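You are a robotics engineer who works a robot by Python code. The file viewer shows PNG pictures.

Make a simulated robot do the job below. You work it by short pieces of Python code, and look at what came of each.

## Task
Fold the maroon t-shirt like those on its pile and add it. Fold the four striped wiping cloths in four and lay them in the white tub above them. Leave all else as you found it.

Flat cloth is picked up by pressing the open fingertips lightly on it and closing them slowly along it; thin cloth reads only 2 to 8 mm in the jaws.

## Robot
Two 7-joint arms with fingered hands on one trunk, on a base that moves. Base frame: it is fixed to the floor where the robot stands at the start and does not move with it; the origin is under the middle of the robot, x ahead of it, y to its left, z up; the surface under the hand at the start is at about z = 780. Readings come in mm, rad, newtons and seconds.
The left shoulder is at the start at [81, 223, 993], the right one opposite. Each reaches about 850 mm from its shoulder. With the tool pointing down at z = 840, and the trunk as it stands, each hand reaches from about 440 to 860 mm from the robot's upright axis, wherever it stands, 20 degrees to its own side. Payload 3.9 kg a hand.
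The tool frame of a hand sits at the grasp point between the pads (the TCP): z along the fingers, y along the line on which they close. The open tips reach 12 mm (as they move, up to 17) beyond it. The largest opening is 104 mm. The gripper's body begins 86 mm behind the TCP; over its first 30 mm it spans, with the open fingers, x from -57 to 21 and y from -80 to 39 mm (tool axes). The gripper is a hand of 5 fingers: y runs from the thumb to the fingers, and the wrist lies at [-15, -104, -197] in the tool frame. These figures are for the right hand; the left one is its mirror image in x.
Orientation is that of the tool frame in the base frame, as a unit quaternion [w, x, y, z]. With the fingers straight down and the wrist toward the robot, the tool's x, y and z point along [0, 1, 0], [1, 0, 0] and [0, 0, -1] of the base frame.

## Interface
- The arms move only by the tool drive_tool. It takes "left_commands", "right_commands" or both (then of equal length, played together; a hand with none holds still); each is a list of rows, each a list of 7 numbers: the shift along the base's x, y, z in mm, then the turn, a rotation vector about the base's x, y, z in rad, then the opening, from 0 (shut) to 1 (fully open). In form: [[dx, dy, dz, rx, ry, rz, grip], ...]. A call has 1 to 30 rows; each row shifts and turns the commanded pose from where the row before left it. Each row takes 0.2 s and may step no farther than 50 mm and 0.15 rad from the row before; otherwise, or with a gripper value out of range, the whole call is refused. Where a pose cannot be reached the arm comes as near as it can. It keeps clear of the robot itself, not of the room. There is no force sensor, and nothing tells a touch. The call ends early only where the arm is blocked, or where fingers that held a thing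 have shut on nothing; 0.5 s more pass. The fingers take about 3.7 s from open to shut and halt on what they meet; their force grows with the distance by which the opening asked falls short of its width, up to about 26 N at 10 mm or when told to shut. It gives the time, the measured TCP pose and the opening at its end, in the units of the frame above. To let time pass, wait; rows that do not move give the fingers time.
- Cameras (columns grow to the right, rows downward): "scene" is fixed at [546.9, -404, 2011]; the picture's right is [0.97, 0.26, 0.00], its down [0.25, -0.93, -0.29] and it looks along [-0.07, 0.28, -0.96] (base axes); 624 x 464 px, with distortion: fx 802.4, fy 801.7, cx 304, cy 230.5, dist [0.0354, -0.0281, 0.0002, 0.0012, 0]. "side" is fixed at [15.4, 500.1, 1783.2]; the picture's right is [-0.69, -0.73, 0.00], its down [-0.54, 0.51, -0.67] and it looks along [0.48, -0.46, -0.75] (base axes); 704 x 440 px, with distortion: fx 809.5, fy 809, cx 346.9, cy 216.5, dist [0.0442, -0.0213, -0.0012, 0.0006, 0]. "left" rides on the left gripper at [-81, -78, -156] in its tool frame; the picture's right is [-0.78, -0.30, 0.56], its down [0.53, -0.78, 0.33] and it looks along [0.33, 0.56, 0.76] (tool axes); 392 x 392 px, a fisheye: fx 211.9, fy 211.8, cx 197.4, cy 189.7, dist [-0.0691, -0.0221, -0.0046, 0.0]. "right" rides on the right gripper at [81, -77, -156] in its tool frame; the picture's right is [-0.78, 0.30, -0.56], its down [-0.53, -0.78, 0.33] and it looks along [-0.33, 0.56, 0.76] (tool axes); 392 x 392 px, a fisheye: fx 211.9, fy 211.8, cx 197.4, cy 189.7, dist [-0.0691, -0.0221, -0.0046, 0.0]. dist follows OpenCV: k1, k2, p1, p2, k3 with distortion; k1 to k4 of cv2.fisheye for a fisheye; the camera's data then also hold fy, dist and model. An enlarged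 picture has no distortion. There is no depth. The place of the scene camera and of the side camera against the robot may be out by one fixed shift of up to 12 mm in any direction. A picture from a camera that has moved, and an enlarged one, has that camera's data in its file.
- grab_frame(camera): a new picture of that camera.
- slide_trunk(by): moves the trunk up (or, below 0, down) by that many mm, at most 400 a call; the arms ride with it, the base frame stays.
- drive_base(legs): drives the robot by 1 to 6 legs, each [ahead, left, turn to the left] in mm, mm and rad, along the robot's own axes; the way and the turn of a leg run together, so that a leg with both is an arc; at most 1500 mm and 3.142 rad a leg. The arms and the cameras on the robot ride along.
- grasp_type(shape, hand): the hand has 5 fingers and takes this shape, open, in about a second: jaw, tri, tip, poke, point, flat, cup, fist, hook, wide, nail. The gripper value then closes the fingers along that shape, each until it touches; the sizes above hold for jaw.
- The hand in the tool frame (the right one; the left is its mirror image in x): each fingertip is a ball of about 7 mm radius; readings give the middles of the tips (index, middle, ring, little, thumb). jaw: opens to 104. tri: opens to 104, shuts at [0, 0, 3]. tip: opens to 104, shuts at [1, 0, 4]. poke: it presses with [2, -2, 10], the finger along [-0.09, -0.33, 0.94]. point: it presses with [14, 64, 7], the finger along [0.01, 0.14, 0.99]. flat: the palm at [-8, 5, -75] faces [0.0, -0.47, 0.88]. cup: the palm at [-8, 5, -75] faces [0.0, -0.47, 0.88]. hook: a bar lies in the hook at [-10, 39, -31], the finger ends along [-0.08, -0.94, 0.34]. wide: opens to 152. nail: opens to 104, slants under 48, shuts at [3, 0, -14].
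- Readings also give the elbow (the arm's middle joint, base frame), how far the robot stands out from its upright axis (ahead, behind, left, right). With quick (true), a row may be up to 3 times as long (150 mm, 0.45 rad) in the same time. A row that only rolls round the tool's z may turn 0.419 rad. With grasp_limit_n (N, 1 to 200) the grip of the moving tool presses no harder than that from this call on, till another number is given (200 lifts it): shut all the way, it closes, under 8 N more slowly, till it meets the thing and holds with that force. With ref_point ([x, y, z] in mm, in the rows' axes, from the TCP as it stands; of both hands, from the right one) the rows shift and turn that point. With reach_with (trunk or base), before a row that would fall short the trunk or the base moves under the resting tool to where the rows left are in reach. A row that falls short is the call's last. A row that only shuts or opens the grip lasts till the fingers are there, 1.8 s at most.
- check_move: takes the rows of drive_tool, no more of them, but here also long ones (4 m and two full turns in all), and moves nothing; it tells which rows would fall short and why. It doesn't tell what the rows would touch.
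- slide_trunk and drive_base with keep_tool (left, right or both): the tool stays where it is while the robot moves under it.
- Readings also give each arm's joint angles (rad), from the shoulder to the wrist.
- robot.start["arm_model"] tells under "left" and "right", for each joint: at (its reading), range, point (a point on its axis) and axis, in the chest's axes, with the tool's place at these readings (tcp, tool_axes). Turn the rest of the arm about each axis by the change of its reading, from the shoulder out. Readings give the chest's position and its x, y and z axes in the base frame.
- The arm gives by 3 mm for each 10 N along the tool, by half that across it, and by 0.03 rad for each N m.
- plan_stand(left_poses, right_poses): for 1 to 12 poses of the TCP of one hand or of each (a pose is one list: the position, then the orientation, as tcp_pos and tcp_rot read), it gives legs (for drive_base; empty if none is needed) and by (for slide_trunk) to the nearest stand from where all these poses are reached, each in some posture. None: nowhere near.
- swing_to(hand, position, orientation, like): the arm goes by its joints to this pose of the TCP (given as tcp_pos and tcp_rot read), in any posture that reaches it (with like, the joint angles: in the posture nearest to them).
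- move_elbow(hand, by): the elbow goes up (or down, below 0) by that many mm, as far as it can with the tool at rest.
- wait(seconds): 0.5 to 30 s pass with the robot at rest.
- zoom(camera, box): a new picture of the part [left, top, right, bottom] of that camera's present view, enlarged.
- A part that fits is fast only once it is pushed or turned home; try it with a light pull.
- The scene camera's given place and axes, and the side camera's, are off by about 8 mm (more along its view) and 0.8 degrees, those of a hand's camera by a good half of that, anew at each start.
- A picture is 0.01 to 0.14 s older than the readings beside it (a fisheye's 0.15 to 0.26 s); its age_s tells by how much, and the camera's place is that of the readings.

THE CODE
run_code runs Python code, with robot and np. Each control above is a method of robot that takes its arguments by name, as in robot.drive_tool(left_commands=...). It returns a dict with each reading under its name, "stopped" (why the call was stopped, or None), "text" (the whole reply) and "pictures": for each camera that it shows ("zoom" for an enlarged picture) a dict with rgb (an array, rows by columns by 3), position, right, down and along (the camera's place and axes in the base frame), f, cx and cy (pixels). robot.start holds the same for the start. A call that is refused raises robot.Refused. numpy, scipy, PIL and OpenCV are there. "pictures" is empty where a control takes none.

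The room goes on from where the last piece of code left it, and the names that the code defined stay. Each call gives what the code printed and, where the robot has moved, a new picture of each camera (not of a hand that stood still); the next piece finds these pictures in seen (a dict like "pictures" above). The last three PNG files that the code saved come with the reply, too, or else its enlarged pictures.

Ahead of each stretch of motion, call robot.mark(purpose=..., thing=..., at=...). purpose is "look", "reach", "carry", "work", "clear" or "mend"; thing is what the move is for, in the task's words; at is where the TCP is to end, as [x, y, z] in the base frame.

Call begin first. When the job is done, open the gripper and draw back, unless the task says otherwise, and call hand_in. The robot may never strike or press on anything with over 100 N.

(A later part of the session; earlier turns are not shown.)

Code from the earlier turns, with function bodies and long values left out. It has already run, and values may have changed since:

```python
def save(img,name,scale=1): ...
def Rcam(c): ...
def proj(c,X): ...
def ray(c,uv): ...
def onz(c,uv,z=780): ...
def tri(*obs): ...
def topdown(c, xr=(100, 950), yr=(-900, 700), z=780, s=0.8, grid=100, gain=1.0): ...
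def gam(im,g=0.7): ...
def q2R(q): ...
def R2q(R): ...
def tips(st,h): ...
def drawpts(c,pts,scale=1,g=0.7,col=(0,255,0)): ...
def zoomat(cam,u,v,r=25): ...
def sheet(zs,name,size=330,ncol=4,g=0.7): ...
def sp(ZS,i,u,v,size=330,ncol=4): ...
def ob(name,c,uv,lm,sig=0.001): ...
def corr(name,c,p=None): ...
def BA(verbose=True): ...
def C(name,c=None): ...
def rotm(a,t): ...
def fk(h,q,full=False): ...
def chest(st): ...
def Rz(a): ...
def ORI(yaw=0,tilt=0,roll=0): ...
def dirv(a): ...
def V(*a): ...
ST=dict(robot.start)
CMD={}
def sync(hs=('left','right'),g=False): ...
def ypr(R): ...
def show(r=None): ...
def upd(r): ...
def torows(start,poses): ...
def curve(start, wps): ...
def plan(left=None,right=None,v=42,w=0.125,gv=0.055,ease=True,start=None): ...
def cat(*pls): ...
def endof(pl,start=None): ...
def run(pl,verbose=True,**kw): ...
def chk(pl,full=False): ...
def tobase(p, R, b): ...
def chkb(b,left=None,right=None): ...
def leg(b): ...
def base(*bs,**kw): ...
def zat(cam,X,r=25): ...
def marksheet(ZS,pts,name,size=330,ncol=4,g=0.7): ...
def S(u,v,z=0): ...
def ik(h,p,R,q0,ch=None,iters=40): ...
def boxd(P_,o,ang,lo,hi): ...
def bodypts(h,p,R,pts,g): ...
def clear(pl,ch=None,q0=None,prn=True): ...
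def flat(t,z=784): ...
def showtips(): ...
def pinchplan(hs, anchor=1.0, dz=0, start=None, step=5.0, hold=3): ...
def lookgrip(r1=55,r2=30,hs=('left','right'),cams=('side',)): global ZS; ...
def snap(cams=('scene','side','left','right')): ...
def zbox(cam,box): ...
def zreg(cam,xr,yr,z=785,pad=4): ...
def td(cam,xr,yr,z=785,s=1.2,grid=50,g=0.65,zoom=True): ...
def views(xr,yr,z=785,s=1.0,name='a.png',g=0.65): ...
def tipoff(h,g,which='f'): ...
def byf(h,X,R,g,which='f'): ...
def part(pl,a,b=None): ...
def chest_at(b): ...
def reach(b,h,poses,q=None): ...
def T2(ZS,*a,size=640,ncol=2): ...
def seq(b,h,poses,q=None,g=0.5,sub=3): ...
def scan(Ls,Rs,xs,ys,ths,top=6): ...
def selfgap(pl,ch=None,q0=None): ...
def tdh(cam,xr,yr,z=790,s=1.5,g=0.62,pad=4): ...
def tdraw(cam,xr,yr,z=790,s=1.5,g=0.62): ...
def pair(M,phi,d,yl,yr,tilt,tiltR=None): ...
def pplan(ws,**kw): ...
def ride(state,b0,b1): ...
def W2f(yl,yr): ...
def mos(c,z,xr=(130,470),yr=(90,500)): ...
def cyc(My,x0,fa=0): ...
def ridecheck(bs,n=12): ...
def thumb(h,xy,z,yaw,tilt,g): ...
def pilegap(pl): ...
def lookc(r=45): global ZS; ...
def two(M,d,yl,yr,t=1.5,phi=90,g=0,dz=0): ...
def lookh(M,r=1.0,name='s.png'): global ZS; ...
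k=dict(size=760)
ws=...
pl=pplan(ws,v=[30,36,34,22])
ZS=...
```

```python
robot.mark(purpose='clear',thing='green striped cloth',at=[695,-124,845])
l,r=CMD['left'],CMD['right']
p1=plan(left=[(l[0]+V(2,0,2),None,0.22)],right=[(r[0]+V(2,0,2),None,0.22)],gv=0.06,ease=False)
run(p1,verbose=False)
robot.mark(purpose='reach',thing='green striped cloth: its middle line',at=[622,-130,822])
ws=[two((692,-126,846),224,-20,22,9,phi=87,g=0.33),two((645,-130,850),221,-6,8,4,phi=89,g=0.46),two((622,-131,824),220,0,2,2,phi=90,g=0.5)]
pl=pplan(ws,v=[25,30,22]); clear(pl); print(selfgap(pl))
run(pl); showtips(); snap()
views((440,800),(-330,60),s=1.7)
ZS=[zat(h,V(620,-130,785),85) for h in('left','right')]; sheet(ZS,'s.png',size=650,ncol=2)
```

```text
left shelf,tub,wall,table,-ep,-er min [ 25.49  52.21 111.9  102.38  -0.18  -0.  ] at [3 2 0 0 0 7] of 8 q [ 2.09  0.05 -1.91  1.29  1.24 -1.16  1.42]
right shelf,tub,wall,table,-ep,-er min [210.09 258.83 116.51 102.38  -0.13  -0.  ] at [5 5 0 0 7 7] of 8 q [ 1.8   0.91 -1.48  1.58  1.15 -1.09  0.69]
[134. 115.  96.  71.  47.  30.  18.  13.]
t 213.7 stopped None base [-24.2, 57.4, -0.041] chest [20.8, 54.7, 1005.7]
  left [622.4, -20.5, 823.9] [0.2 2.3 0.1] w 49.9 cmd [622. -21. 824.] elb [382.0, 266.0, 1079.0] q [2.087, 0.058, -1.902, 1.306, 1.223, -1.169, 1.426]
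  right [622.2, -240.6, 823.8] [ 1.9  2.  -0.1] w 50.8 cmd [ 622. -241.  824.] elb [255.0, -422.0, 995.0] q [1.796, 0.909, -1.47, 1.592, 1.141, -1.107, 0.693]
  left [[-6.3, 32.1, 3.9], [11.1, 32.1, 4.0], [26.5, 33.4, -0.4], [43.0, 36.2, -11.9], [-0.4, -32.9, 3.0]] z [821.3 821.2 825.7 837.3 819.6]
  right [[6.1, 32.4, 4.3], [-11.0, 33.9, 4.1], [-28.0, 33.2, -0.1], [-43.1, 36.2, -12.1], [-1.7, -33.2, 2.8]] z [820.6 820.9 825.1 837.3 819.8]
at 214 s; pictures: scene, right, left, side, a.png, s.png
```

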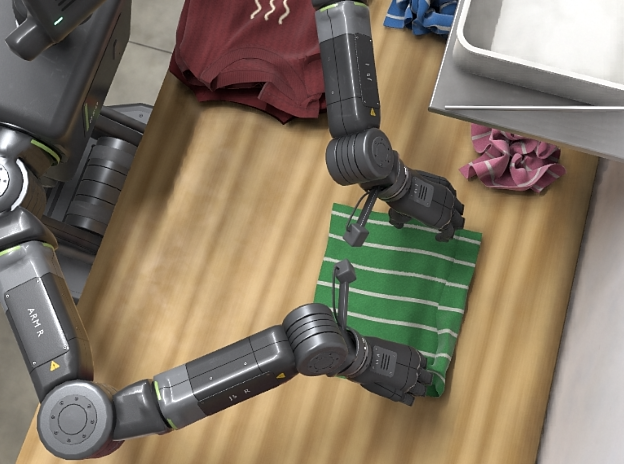

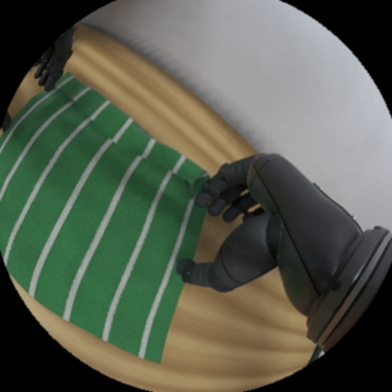

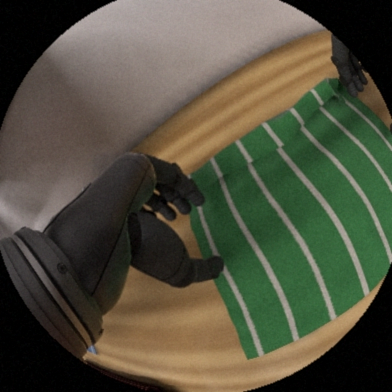

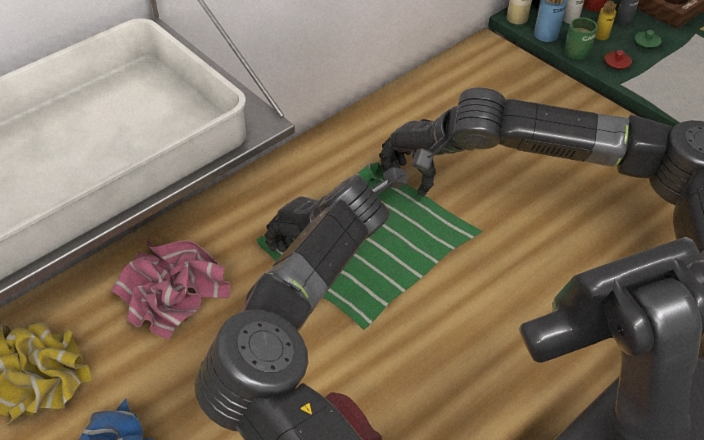

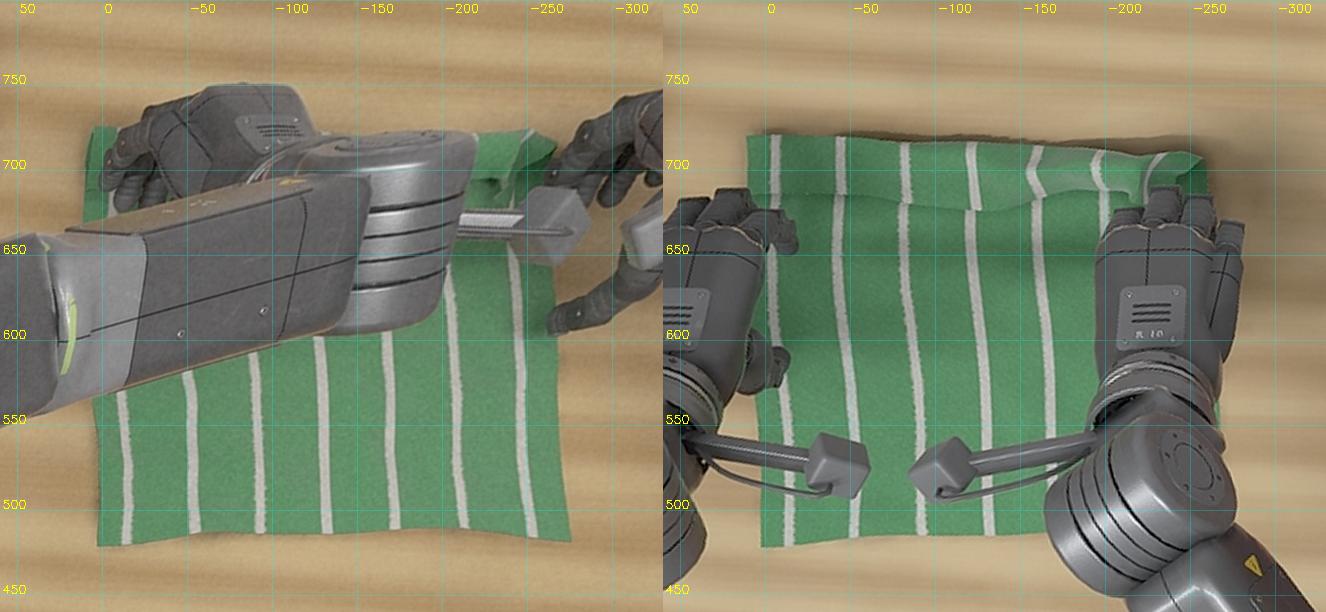

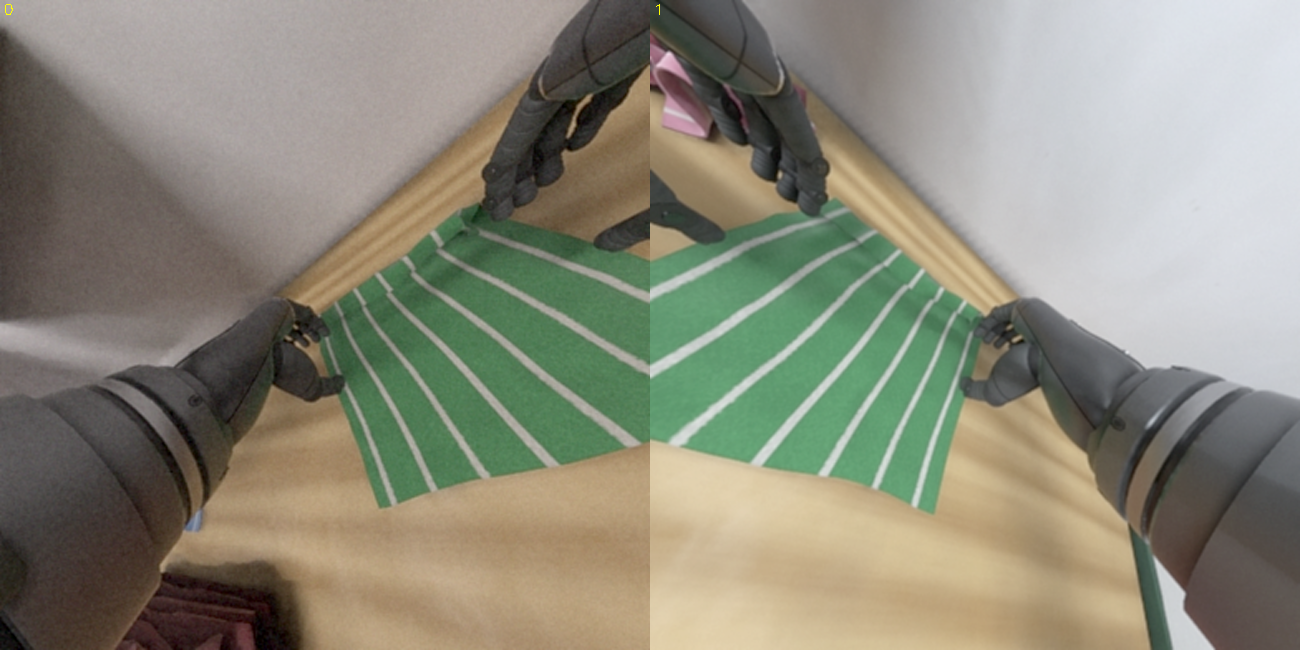

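```python
b=ST['robot x, y, heading']; res=[]
def pose2(M,fa,d,inw,t,z):
    M=V(M[0],M[1],z); return (M+dirv(fa+90)*d/2,ORI(fa-inw,t)),(M-dirv(fa+90)*d/2,ORI(fa+inw,t))
for fa in(-40,-25,0,15,30,45):
  for cx,cy in[(440,-120),(480,-120),(520,-120),(480,-80),(520,-80),(560,-100)]:
    c=V(cx,cy,0); f=dirv(fa); fa2=fa-90 if fa>=0 else fa+90
    W=[pose2((621,-131),0,220,0,2,792),pose2(c+f*70,fa,220,0,5,950),pose2(c-f*60,fa,220,0,22,805),pose2(c-f*80,fa,220,5,15,860),pose2(c,fa2,96,37,2,850),pose2(c,fa2,96,37,2,792),pose2(c,fa2*0.7,96,37,2,960),pose2((450,-60),0,96,37,2,1100)]
    a=seq(b,'left',[w[0] for w in W]); c2=seq(b,'right',[w[1] for w in W])
    print(fa,cx,cy,a[:4],c2[:4])
```

```text
-40 440 -120 (0.19, 2, 0, 35) (0.0, 6, 143, 134)
-40 480 -120 (0.22, 2, 0, -4) (0.0, 4, 78, 134)
-40 520 -120 (0.24, 2, 0, -38) (0.0, 6, 12, 130)
-40 480 -80 (0.34, 2, 0, -6) (0.0, 6, 36, 127)
-40 520 -80 (0.36, 2, 0, -46) (0.0, 6, 0, 119)
-40 560 -100 (0.24, 4, 0, -67) (0.0, 6, 0, 118)
-25 440 -120 (0.08, 2, 0, 56) (0.0, 4, 231, 134)
-25 480 -120 (0.1, 2, 0, 29) (0.0, 4, 137, 134)
-25 520 -120 (0.11, 2, 0, -10) (0.0, 4, 54, 127)
-25 480 -80 (0.22, 4, 0, 24) (0.0, 4, 111, 124)
-25 520 -80 (0.23, 2, 0, -11) (0.0, 4, 35, 116)
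-25 560 -100 (0.17, 2, 0, -52) (0.05, 4, 0, 115)
0 440 -120 (0.13, 1, 0, -5) (0.0, 4, 136, 134)
0 480 -120 (-0.16, 4, 0, -35) (0.0, 4, 40, 134)
0 520 -120 (-0.42, 4, 190, -38) (0.0, 6, 0, 124)
0 480 -80 (0.12, 1, 0, -42) (0.0, 4, 68, 134)
0 520 -80 (-0.42, 4, 190, -56) (0.0, 6, 0, 116)
0 560 -100 (-0.42, 4, 190, -72) (0.0, 6, 0, 85)
15 440 -120 (0.05, 2, 0, 10) (0.0, 4, 39, 134)
15 480 -120 (0.12, 2, 0, -24) (0.0, 6, 0, 134)
15 520 -120 (-0.11, 4, 0, -54) (0.02, 6, 0, 134)
15 480 -80 (0.15, 1, 0, -27) (0.0, 6, 0, 134)
15 520 -80 (0.16, 1, 0, -57) (0.0, 6, 0, 133)
15 560 -100 (-0.42, 4, 190, -65) (0.07, 6, 0, 106)
30 440 -120 (0.0, 2, 49, 36) (0.01, 4, 0, 134)
30 480 -120 (0.0, 2, 9, -2) (0.14, 6, 0, 134)
30 520 -120 (0.01, 2, 0, -35) (0.22, 6, 0, 134)
30 480 -80 (0.04, 2, 0, -1) (0.1, 6, 0, 134)
30 520 -80 (0.1, 2, 0, -34) (0.17, 6, 0, 133)
30 560 -100 (0.09, 2, 0, -71) (0.27, 6, 0, 127)
45 440 -120 (0.0, 2, 145, 66) (0.04, 4, 0, 134)
45 480 -120 (0.0, 2, 117, 27) (0.18, 4, 0, 134)
45 520 -120 (0.0, 2, 93, -10) (0.33, 4, 0, 134)
45 480 -80 (0.0, 2, 54, 29) (0.2, 4, 0, 130)
45 520 -80 (0.0, 2, 26, -9) (0.34, 4, 0, 129)
45 560 -100 (0.0, 2, 36, -43) (0.38, 6, 0, 131)
at 214 s; pictures: none, as the robot has not moved
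```

```python
ws=[two((621,-131,800),220,0,2,1.8,g=0.5),two((621,-131,790.4),220,0,2,1.8,g=0.5)]
p1=pplan(ws,v=[16,6],ease=False)
p2=pinchplan(['left','right'],anchor=0,start=endof(p1),step=5.0,hold=3)
run(cat(p1,p2),grasp_limit_n=15); showtips(); snap()
ZA=[zat(h,ST[h+'_tcp_pos'],60) for h in('left','right')]
robot.mark(purpose='work',thing='green striped cloth: first fold',at=[598,-142,965])
ws=[two((620,-132,825),220,0,2,2),two((598,-142,965),220,0,2,2)]
pl=pplan(ws,v=[16,34]); clear(pl)
run(pl); showtips(); snap()
M=V(600,-142,900)
ZS=ZA+[zat('left',M,95),zat('right',M,95),zat('scene',M,110),zat('side',M,110)]
sheet(ZS,'s.png',size=600,ncol=2)
```

```text
t 220.4 stopped None base [-24.2, 57.4, -0.039] chest [20.3, 55.1, 1005.3]
  left [621.7, -20.2, 791.7] [ 0.2  1.8 -0.2] w 8.1 cmd [621.  -21.  790.4] elb [386.0, 263.0, 1063.0] q [2.044, 0.047, -1.943, 1.302, 1.192, -1.127, 1.464]
  right [621.3, -240.4, 791.4] [1.9 1.8 0.1] w 9.9 cmd [ 621.  -241.   790.4] elb [254.0, -423.0, 985.0] q [1.758, 0.913, -1.513, 1.592, 1.107, -1.038, 0.721]
  left [[-6.5, 9.3, 3.3], [10.5, 11.3, 3.2], [26.5, 5.8, 0.3], [42.0, 8.6, -12.1], [-0.9, -5.2, 1.0]] z [788.7 788.8 791.5 803.9 790.5]
  right [[5.1, 11.0, 2.8], [-11.2, 9.6, 1.2], [-26.7, 6.5, -0.4], [-42.3, 9.3, -12.1], [1.2, -1.3, -1.0]] z [789.  790.5 791.9 803.7 792.4]
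left shelf,tub,wall,table,-ep,-er min [ 28.6   65.74 209.96  88.67  -0.22  -0.  ] at [5 5 0 0 1 1] of 8 q [ 2.3   0.03 -1.76  1.22  1.44 -1.34  1.26]
right shelf,tub,wall,table,-ep,-er min [188.76 235.88 200.59  88.67  -0.23  -0.  ] at [6 6 0 0 1 1] of 8 q [ 2.05  0.91 -1.4   1.54  1.34 -1.36  0.57]
t 222.5 stopped None base [-24.2, 57.4, -0.041] chest [20.9, 54.7, 1005.4]
  left [599.0, -31.2, 964.5] [ 0.2  1.6 -0. ] w 8.4 cmd [598. -32. 965.] elb [356.0, 260.0, 1146.0] q [2.3, 0.038, -1.756, 1.23, 1.442, -1.349, 1.258]
  right [598.5, -252.2, 964.9] [1.9 1.7 0.1] w 6.2 cmd [ 598. -252.  965.] elb [248.0, -422.0, 1050.0] q [2.051, 0.911, -1.389, 1.552, 1.342, -1.368, 0.576]
  left [[-6.9, 8.9, 3.4], [11.0, 9.7, 2.7], [26.5, 5.8, 0.3], [42.0, 8.6, -12.1], [-2.0, -4.3, -0.3]] z [961.4 962.1 964.4 976.8 964.7]
  right [[6.4, 9.0, 2.7], [-10.9, 9.8, 3.0], [-26.8, 6.0, -0.5], [-43.1, 7.2, -12.6], [0.9, 0.0, -0.9]] z [962.5 962.2 965.6 977.7 965.8]
at 225 s; pictures: scene, right, left, side, s.png
```

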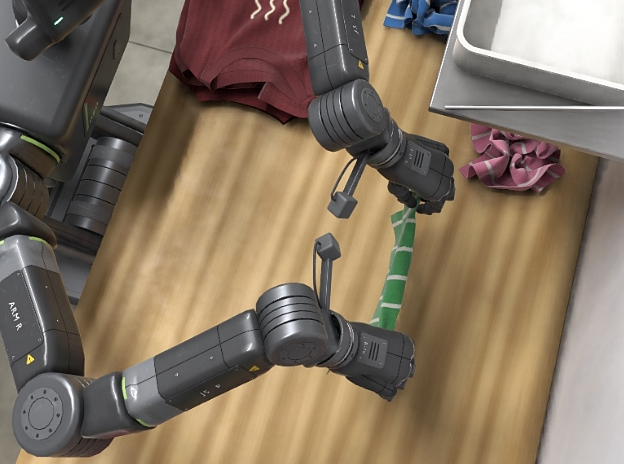

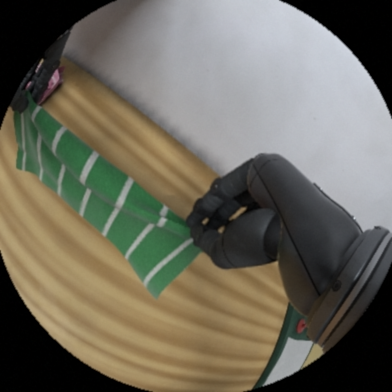

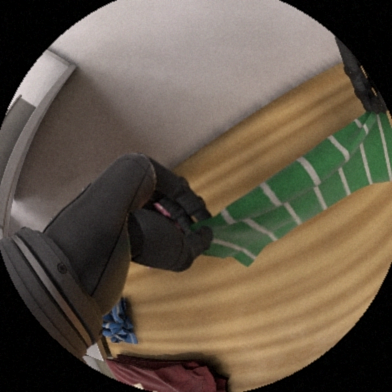

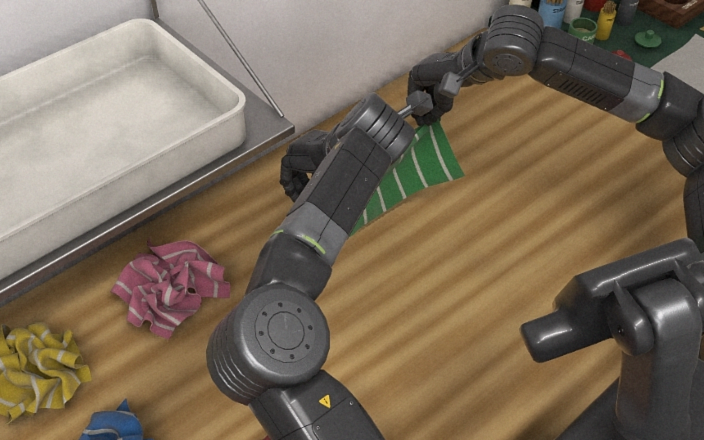

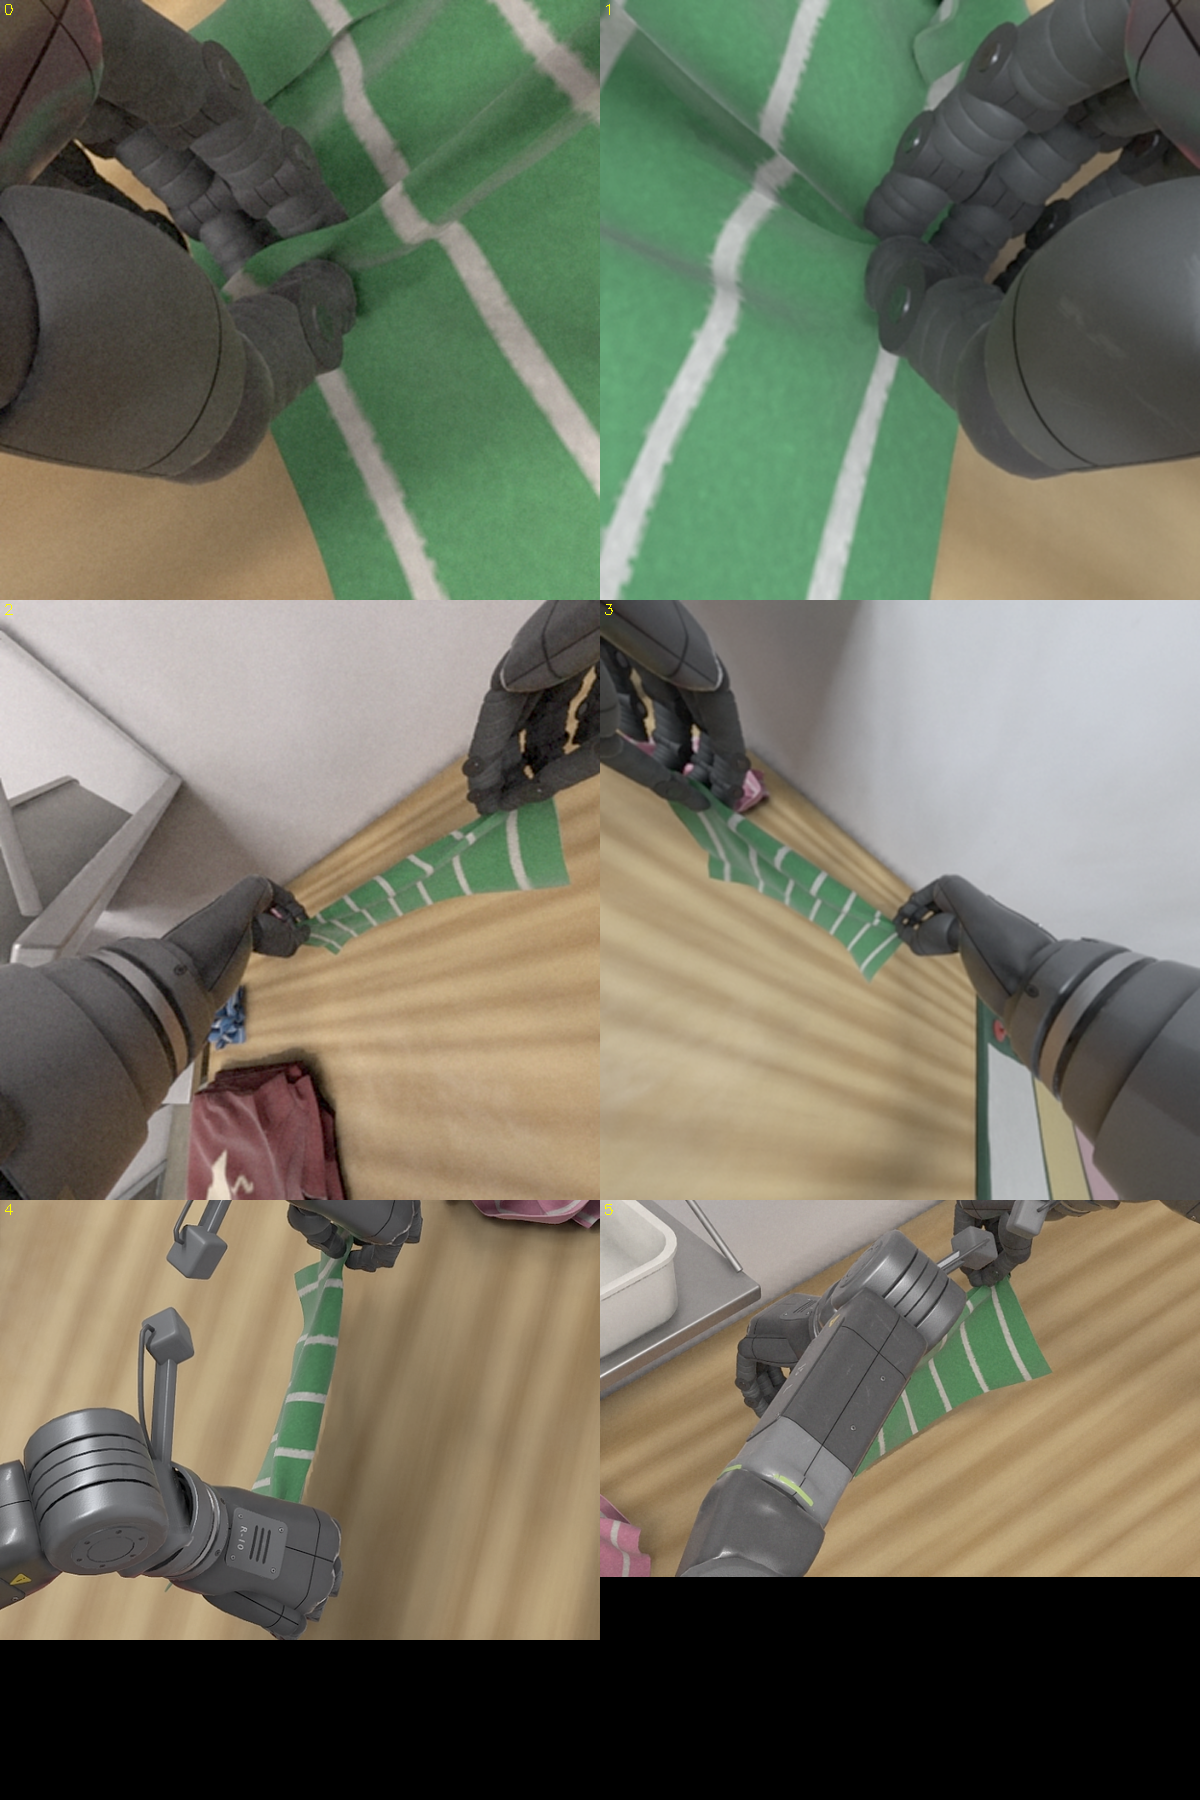

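```python
M=V(600,-142,900)
ZS=[zat('left',V(600,-125,925),75),zat('right',V(600,-160,925),75),zat('scene',V(600,-150,900),75),zat('side',V(600,-190,890),60)]
sheet(ZS,'s.png',size=760,ncol=2)
```

```text
at 225 s; pictures: s.png
```

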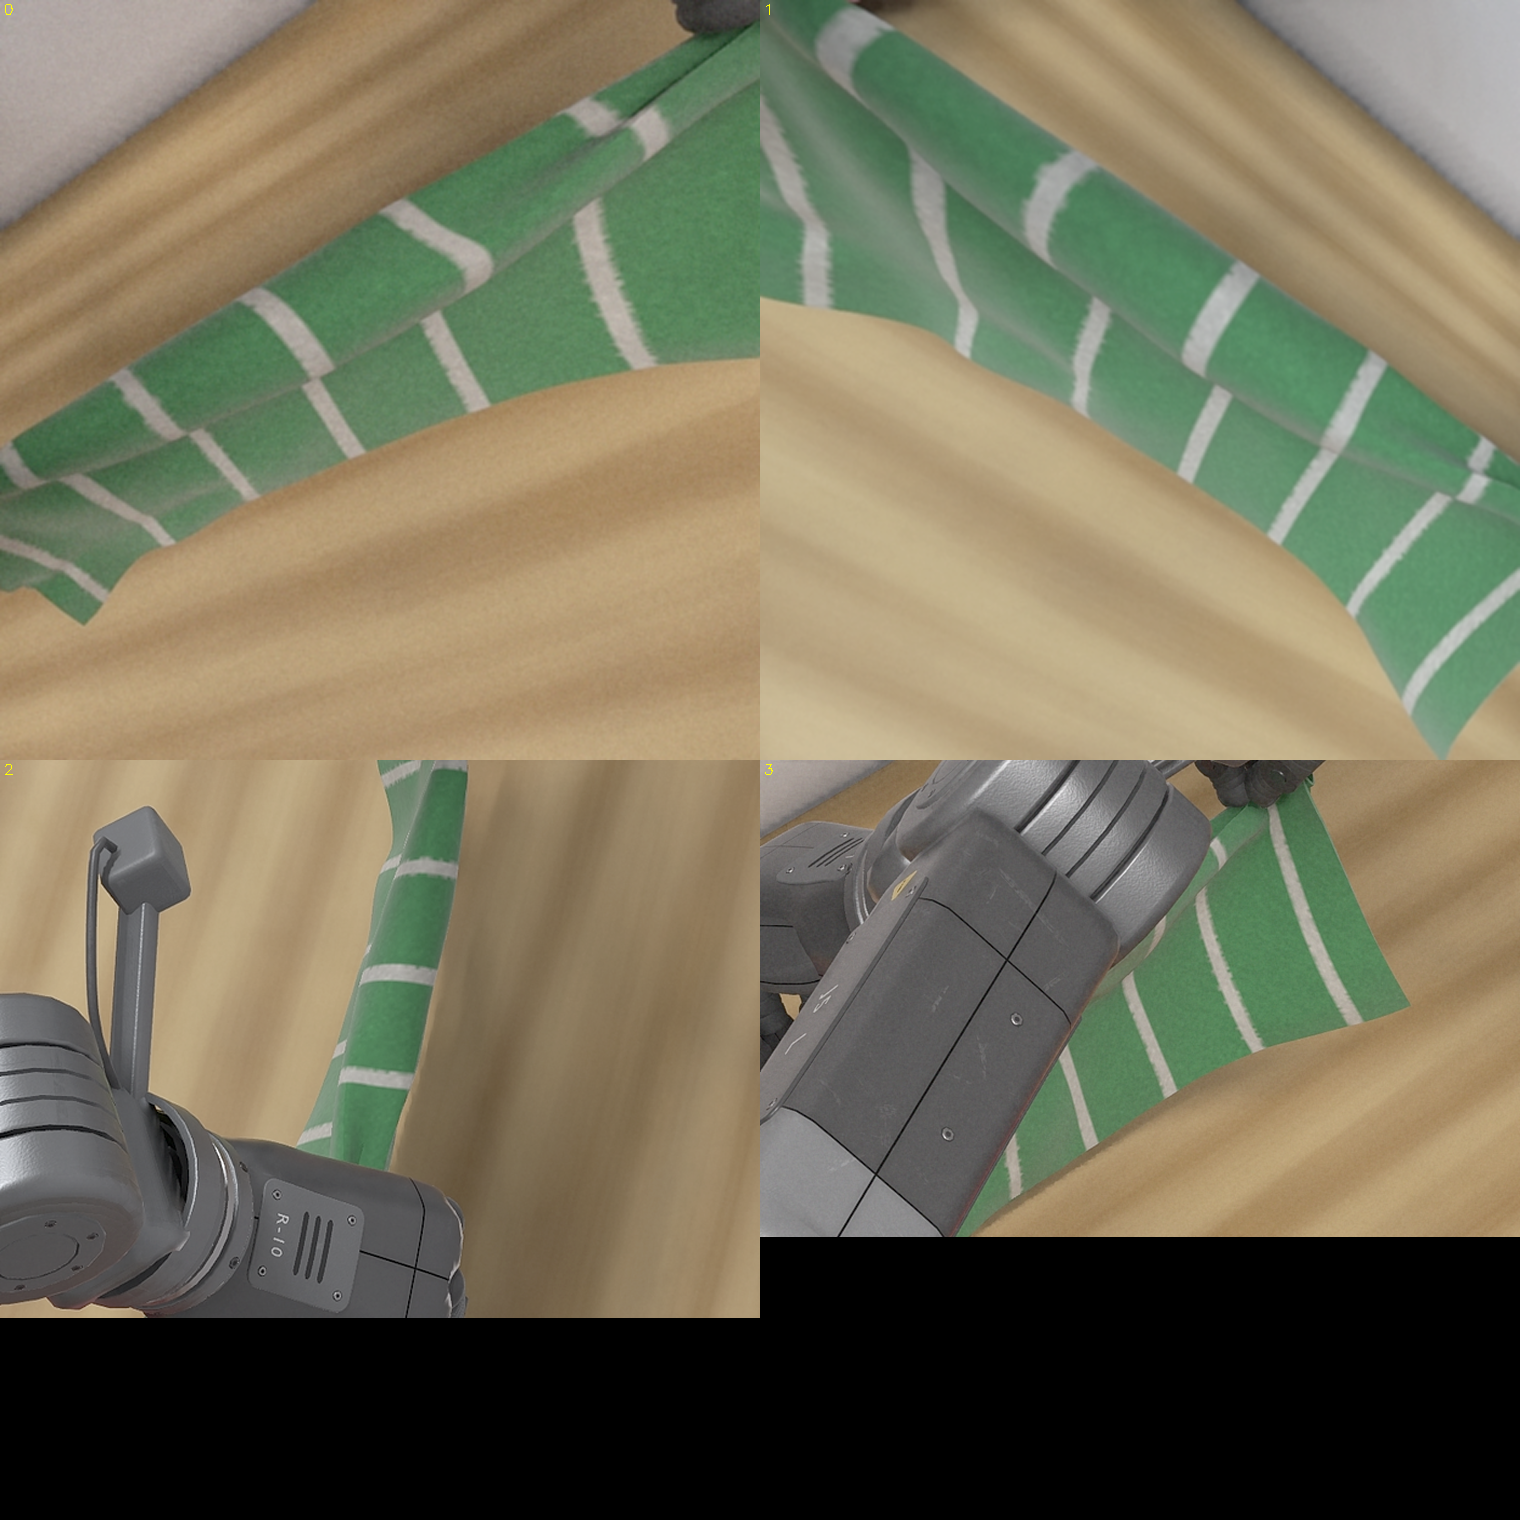

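```python
k=dict(size=760)
print(T2(ZS,(1,1445,757),(3,1411,1005),**k), T2(ZS,(0,360,452),(1,1187,478),(3,1090,1148),**k))
ws=[two((594,-141,925),221,0,2,3),two((566,-140,893),222,0,2,5),two((505,-138,835),222,-1,3,10),two((468,-137,801),222,-2,4,14)]
pl=pplan(ws,v=[26,30,30,20]); print(len(pl['left']),chk(pl)[:200]); clear(pl); print(selfgap(pl))
if chk(pl).startswith('every'):
    run(pl); showtips(); snap()
    views((400,680),(-330,60),s=1.7)
    ZS=[zat(h,V(520,-137,785),70) for h in('left','right')]; sheet(ZS,'s.png',size=650,ncol=2)
```

```text
(array([ 535.4, -280.7,  871.7]), [0.7, 0.7]) (array([ 585.9, -150.1,  844.6]), [1.5, 1.1, 1.7])
10 every row is in reach
left fingertips at the last pose, as now bent (base frame): [[478.0, -33.0, 800.0], [479.0, -15.0, 800.0], [475.0, 1.0, 802.0], [475.0, 16.0, 814.0], [464.0, -28.0, 800.0]]
right
left shelf,tub,wall,table,-ep,-er min [ 35.55  72.   233.25  79.    -0.15  -0.  ] at [0 0 0 9 9 9] of 10 q [ 2.2   0.03 -2.    1.97  0.93 -1.42  2.11]
right shelf,tub,wall,table,-ep,-er min [191.38 237.99 223.88  79.    -0.01  -0.  ] at [0 0 0 9 4 5] of 10 q [ 1.68  1.4  -1.54  2.31  0.73 -0.96  1.07]
[13. 14. 15. 16. 17. 19. 20. 22. 24. 25.]
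t 227.9 stopped None base [-24.2, 57.4, -0.041] chest [19.5, 54.5, 1005.5]
  left [468.0, -25.5, 801.1] [-1.9 13.6 -0.1] w 8.4 cmd [468. -26. 801.] elb [372.0, 260.0, 1111.0] q [2.197, 0.035, -1.988, 1.979, 0.932, -1.422, 2.105]
  right [468.9, -248.4, 801.0] [ 3.8 13.7  0.2] w 3.7 cmd [ 468. -248.  801.] elb [110.0, -490.0, 986.0] q [1.66, 1.401, -1.506, 2.307, 0.745, -0.965, 1.063]
  left [[-7.7, 9.4, 3.4], [11.0, 9.7, 2.7], [26.5, 5.8, 0.3], [42.0, 8.6, -12.1], [-2.0, -4.3, -0.3]] z [800.  800.7 802.1 814.8 800.4]
  right [[6.4, 9.0, 2.7], [-11.5, 7.6, 3.7], [-27.0, 4.5, 0.2], [-42.9, 6.2, -12.7], [0.9, 0.0, -0.9]] z [800.5 799.2 801.8 814.7 801.9]
at 228 s; pictures: scene, right, left, side, a.png, s.png
```

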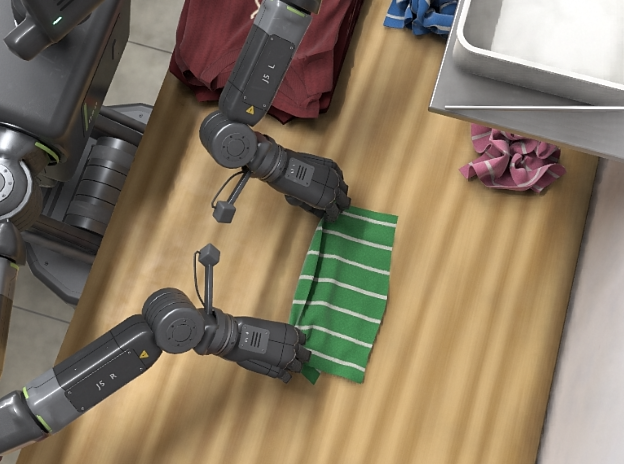

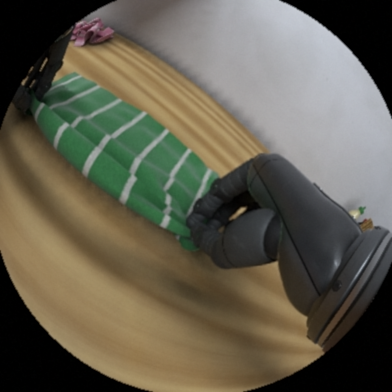

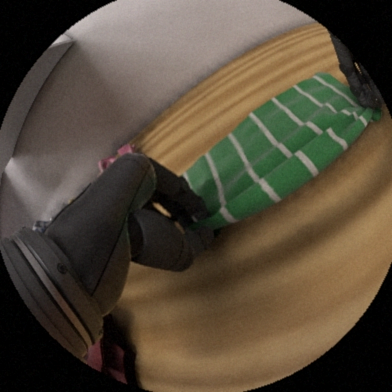

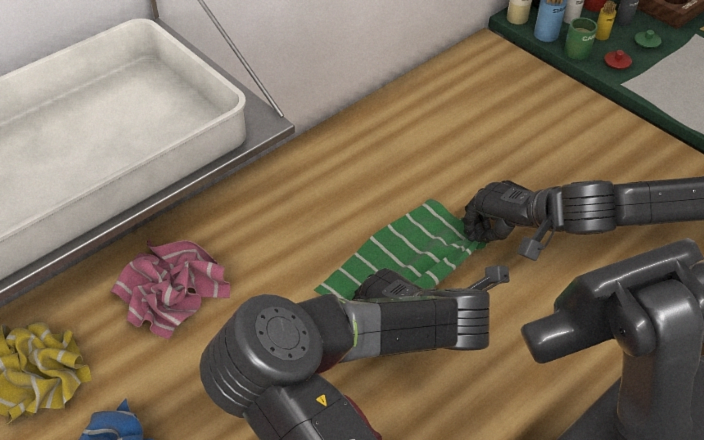

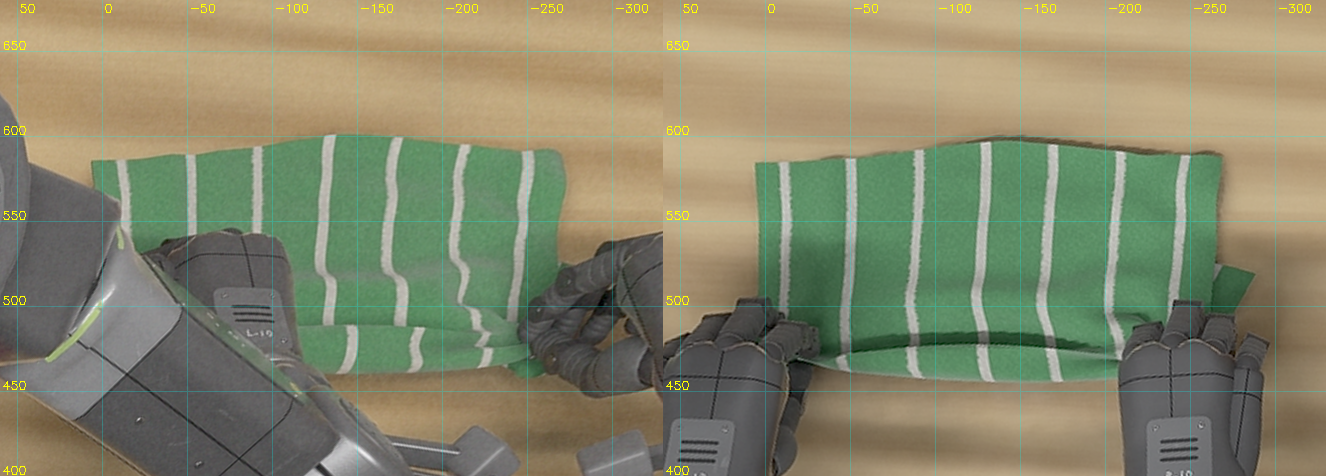

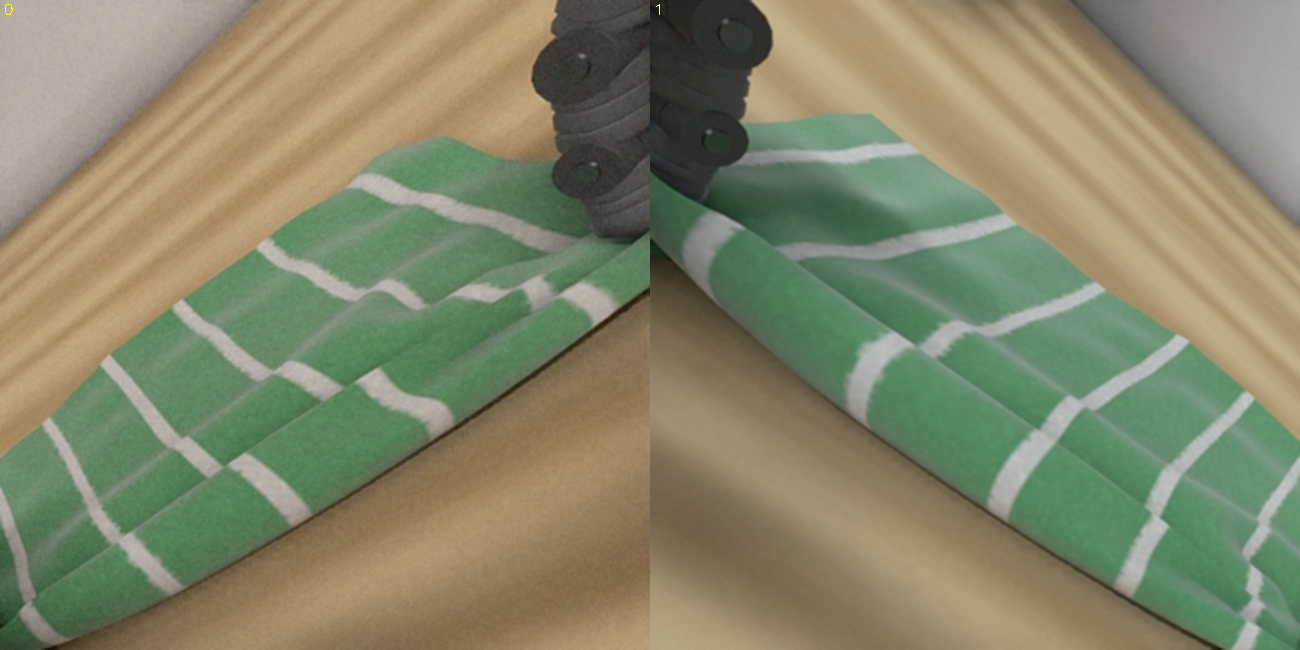

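```python
robot.mark(purpose='mend',thing='green striped cloth: lay the first fold again',at=[688,-168,945])
ws=[two((482,-140,880),222,-1,3,14),two((535,-150,948),222,0,2,17),two((630,-163,957),222,0,2,22),two((688,-168,945),222,0,2,25)]
pl=pplan(ws,v=[30,38,40,30]); print(len(pl['left']),chk(pl)[:200]); clear(pl); print(selfgap(pl))
if chk(pl).startswith('every'):
    run(pl); showtips(); snap()
    M=V(690,-168,890)
    ZS=[zat('left',M,85),zat('right',M,85),zat('scene',M,120),zat('side',M,110)]
    sheet(ZS,'s.png',size=700,ncol=2)
```

```text
11 every row is in reach
left fingertips at the last pose, as now bent (base frame): [[699.0, -64.0, 946.0], [699.0, -46.0, 946.0], [694.0, -30.0, 947.0], [691.0, -15.0, 959.0], [684.0, -59.0, 943.0]]
ri
left shelf,tub,wall,table,-ep,-er min [ 41.96  86.07 160.18  92.74  -0.22  -0.  ] at [10 10 10  0  0  0] of 11 q [ 2.21 -0.08 -1.93  1.13  1.   -1.11  1.5 ]
right shelf,tub,wall,table,-ep,-er min [218.38 267.08 150.71  92.74  -0.01  -0.  ] at [ 9  9 10  0  4  4] of 11 q [ 1.85  0.94 -1.36  1.5   1.   -0.87  0.64]
[24. 22. 21. 19. 18. 16. 17. 17. 17. 17. 17.]
t 231.5 stopped None base [-24.2, 57.4, -0.041] chest [20.8, 54.4, 1006.0]
  left [688.4, -56.7, 944.7] [ 0.2 24.9  0. ] w 8.4 cmd [688. -57. 945.] elb [375.0, 233.0, 1094.0] q [2.129, -0.044, -1.78, 1.145, 0.876, -1.197, 1.443]
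  right [688.5, -278.8, 944.7] [ 1.8 24.8  0.1] w 3.4 cmd [ 688. -279.  945.] elb [245.0, -430.0, 1013.0] q [1.873, 0.948, -1.386, 1.515, 1.002, -0.871, 0.66]
  left [[-7.2, 10.0, 3.9], [11.0, 9.7, 2.7], [26.5, 5.8, 0.3], [42.0, 8.6, -12.1], [-1.8, -3.5, -0.1]] z [945.4 946.3 946.9 959.3 943.3]
  right [[6.4, 9.0, 2.7], [-11.5, 7.6, 3.7], [-27.0, 4.5, 0.2], [-42.9, 6.2, -12.7], [0.9, 0.0, -0.9]] z [946.  944.5 946.4 958.8 945.5]
at 232 s; pictures: scene, right, left, side, s.png
```

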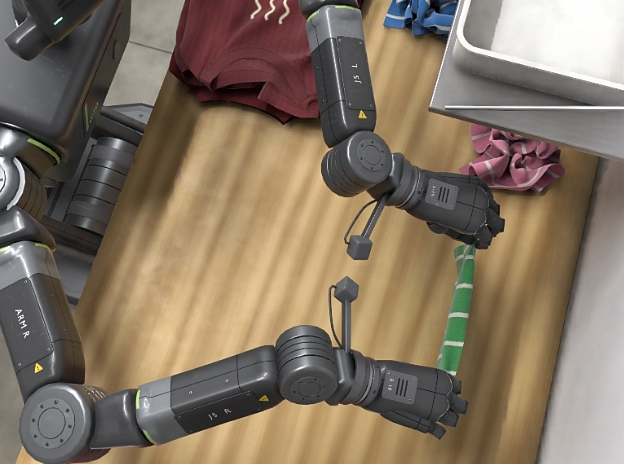

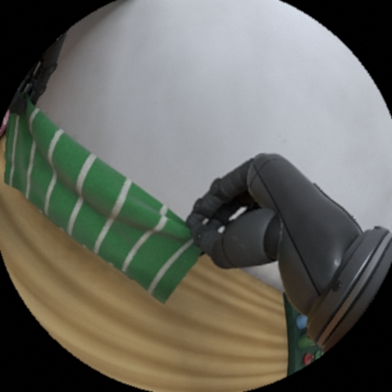

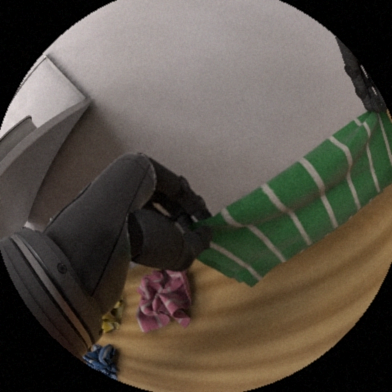

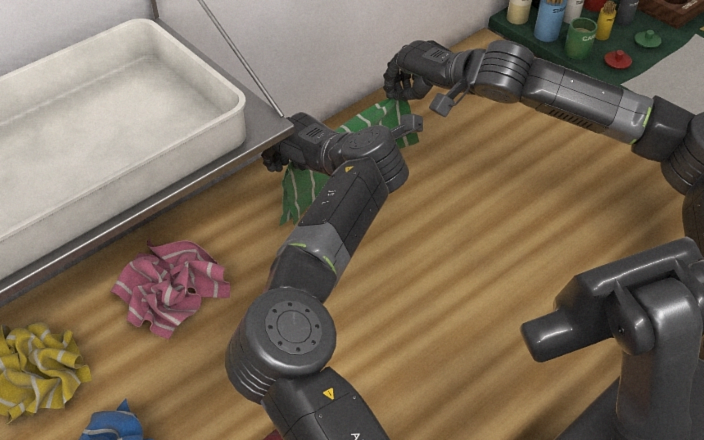

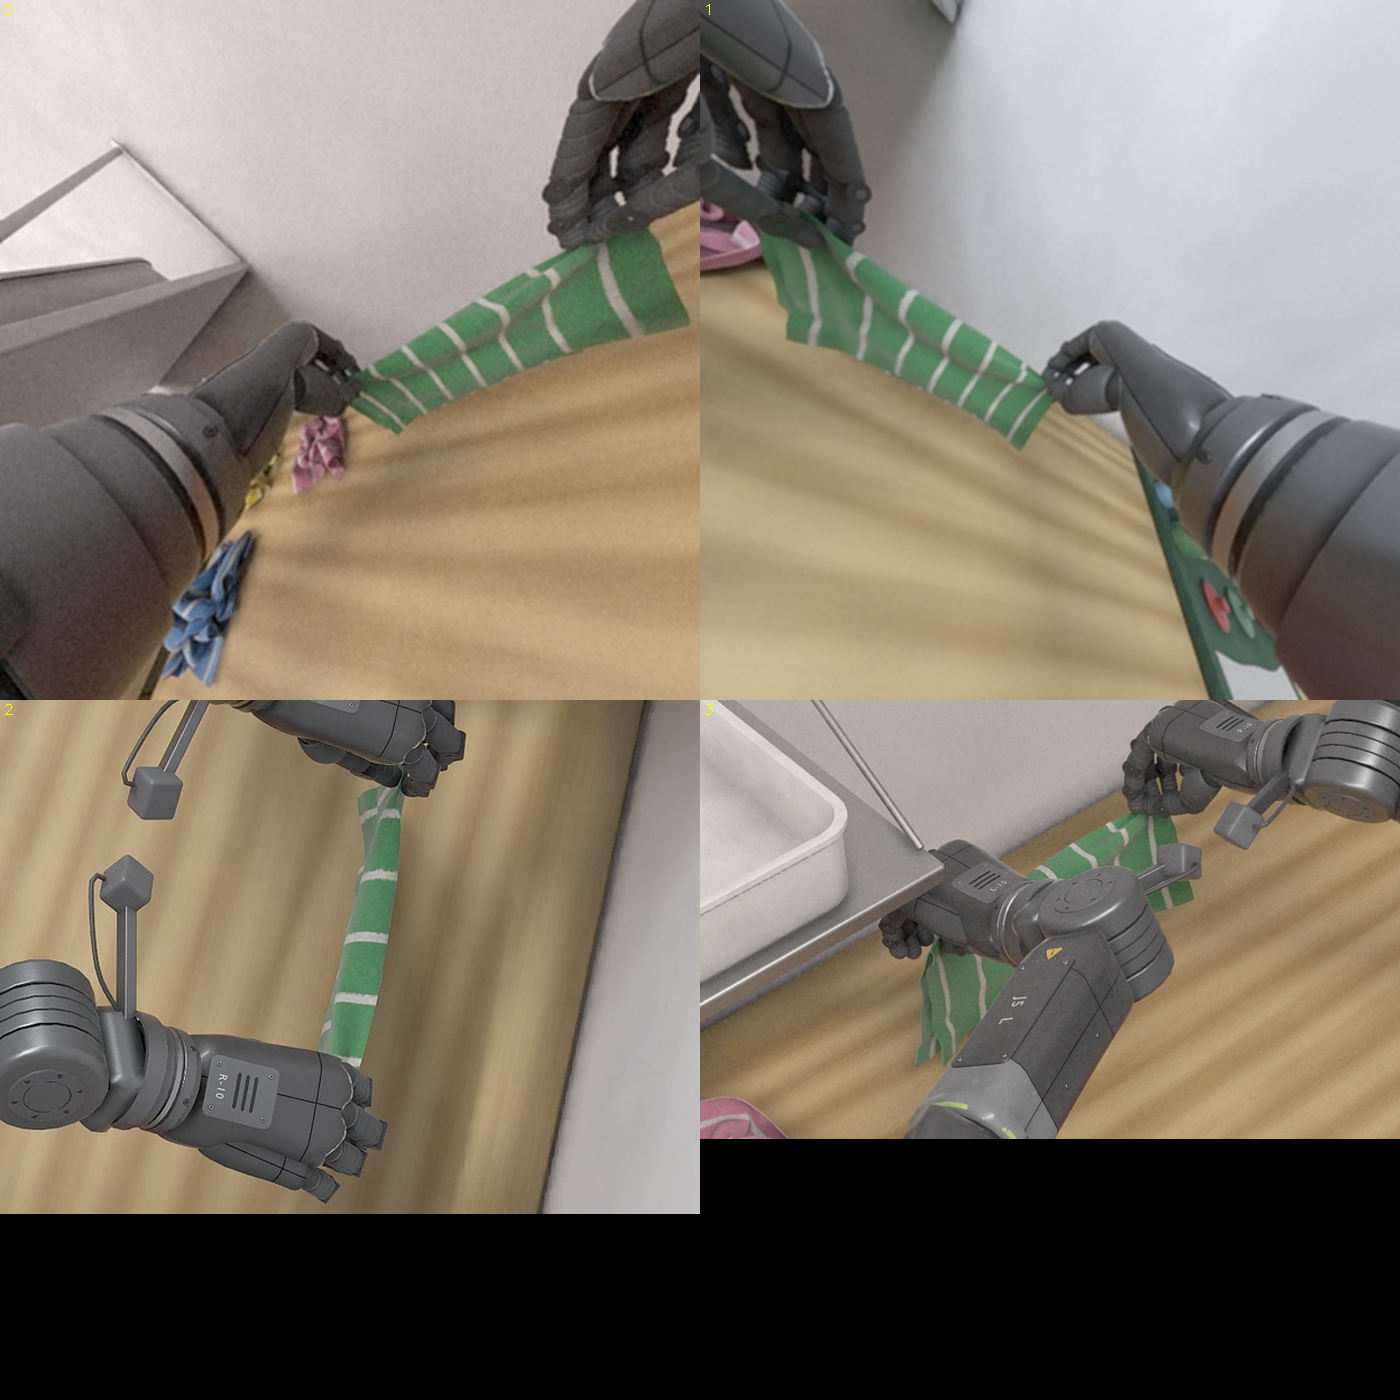

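```python
k=dict(size=700)
print('R',T2(ZS,(0,689,323),(1,1021,451),(3,1194,898),**k))
print('L',T2(ZS,(0,396,435),(1,786,338),(3,943,1067),(2,358,797),**k))
print('mid',T2(ZS,(0,483,386),(1,930,391),**k))
z,uv=sp(ZS,3,918,1068,700,2); print([onz(C('side',z),uv,zz).round() for zz in(805,815,825)])
```

```text
R (array([ 665.3, -317. ,  835.6]), [0.1, 1.1, 1.1])
L (array([679.8, -38.6, 821.6]), [1.7, 0.7, 0.4, 0.8])
mid (array([ 692.3, -173.4,  825.7]), [0.4, 0.4])
[array([705., -32., 805.]), array([698., -27., 815.]), array([691., -21., 825.])]
at 232 s; pictures: none, as the robot has not moved
```

```python
ws=[two((680,-167,908),222,0,2,25),two((640,-163,878),222,0,2,25),two((575,-156,862),222,0,2,22),two((510,-149,825),222,-1,3,18),two((472,-145,800),222,-2,4,15)]
pl=pplan(ws,v=[24,28,32,30,20]); print(len(pl['left']),chk(pl)[:100]); clear(pl)
if chk(pl).startswith('every'):
    run(pl); showtips(); snap()
    views((400,680),(-330,60),s=1.7)
    ZS=[zat(h,V(520,-145,785),70) for h in('left','right')]; sheet(ZS,'s.png',size=650,ncol=2)
```

```text
12 every row is in reach
left fingertips at the last pose, as now bent (base frame): [[483.0, -41.0, 79
left shelf,tub,wall,table,-ep,-er min [ 47.73  90.56 161.08  76.58  -0.22  -0.  ] at [ 0  0  0 11  0  0] of 12 q [ 2.02  0.07 -1.85  1.95  0.8  -1.57  1.99]
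right shelf,tub,wall,table,-ep,-er min [222.23 271.19 151.61  76.58  -0.06  -0.  ] at [ 0  0  0 11 11 11] of 12 q [ 1.61  1.42 -1.48  2.29  0.72 -0.92  1.05]
t 234.7 stopped None base [-24.2, 57.4, -0.041] chest [19.6, 54.5, 1005.6]
  left [472.6, -34.1, 799.8] [-2.1 15.1 -0. ] w 8.4 cmd [472. -34. 800.] elb [390.0, 274.0, 1037.0] q [1.953, 0.086, -1.794, 1.953, 0.754, -1.628, 1.937]
  right [472.0, -255.5, 800.0] [ 4.  14.9  0.2] w 3.4 cmd [ 472. -256.  800.] elb [104.0, -491.0, 984.0] q [1.592, 1.421, -1.452, 2.297, 0.724, -0.93, 1.051]
  left [[-7.2, 9.6, 4.0], [11.0, 9.7, 2.7], [26.5, 5.8, 0.3], [42.0, 8.6, -12.1], [-1.8, -3.5, -0.1]] z [798.4 799.7 801.  813.7 799. ]
  right [[6.4, 9.0, 2.7], [-11.5, 7.6, 3.7], [-27.0, 4.5, 0.2], [-42.9, 6.2, -12.7], [-0.5, 2.0, -1.5]] z [799.7 798.3 800.9 813.7 802. ]
at 235 s; pictures: scene, right, left, side, a.png, s.png
```

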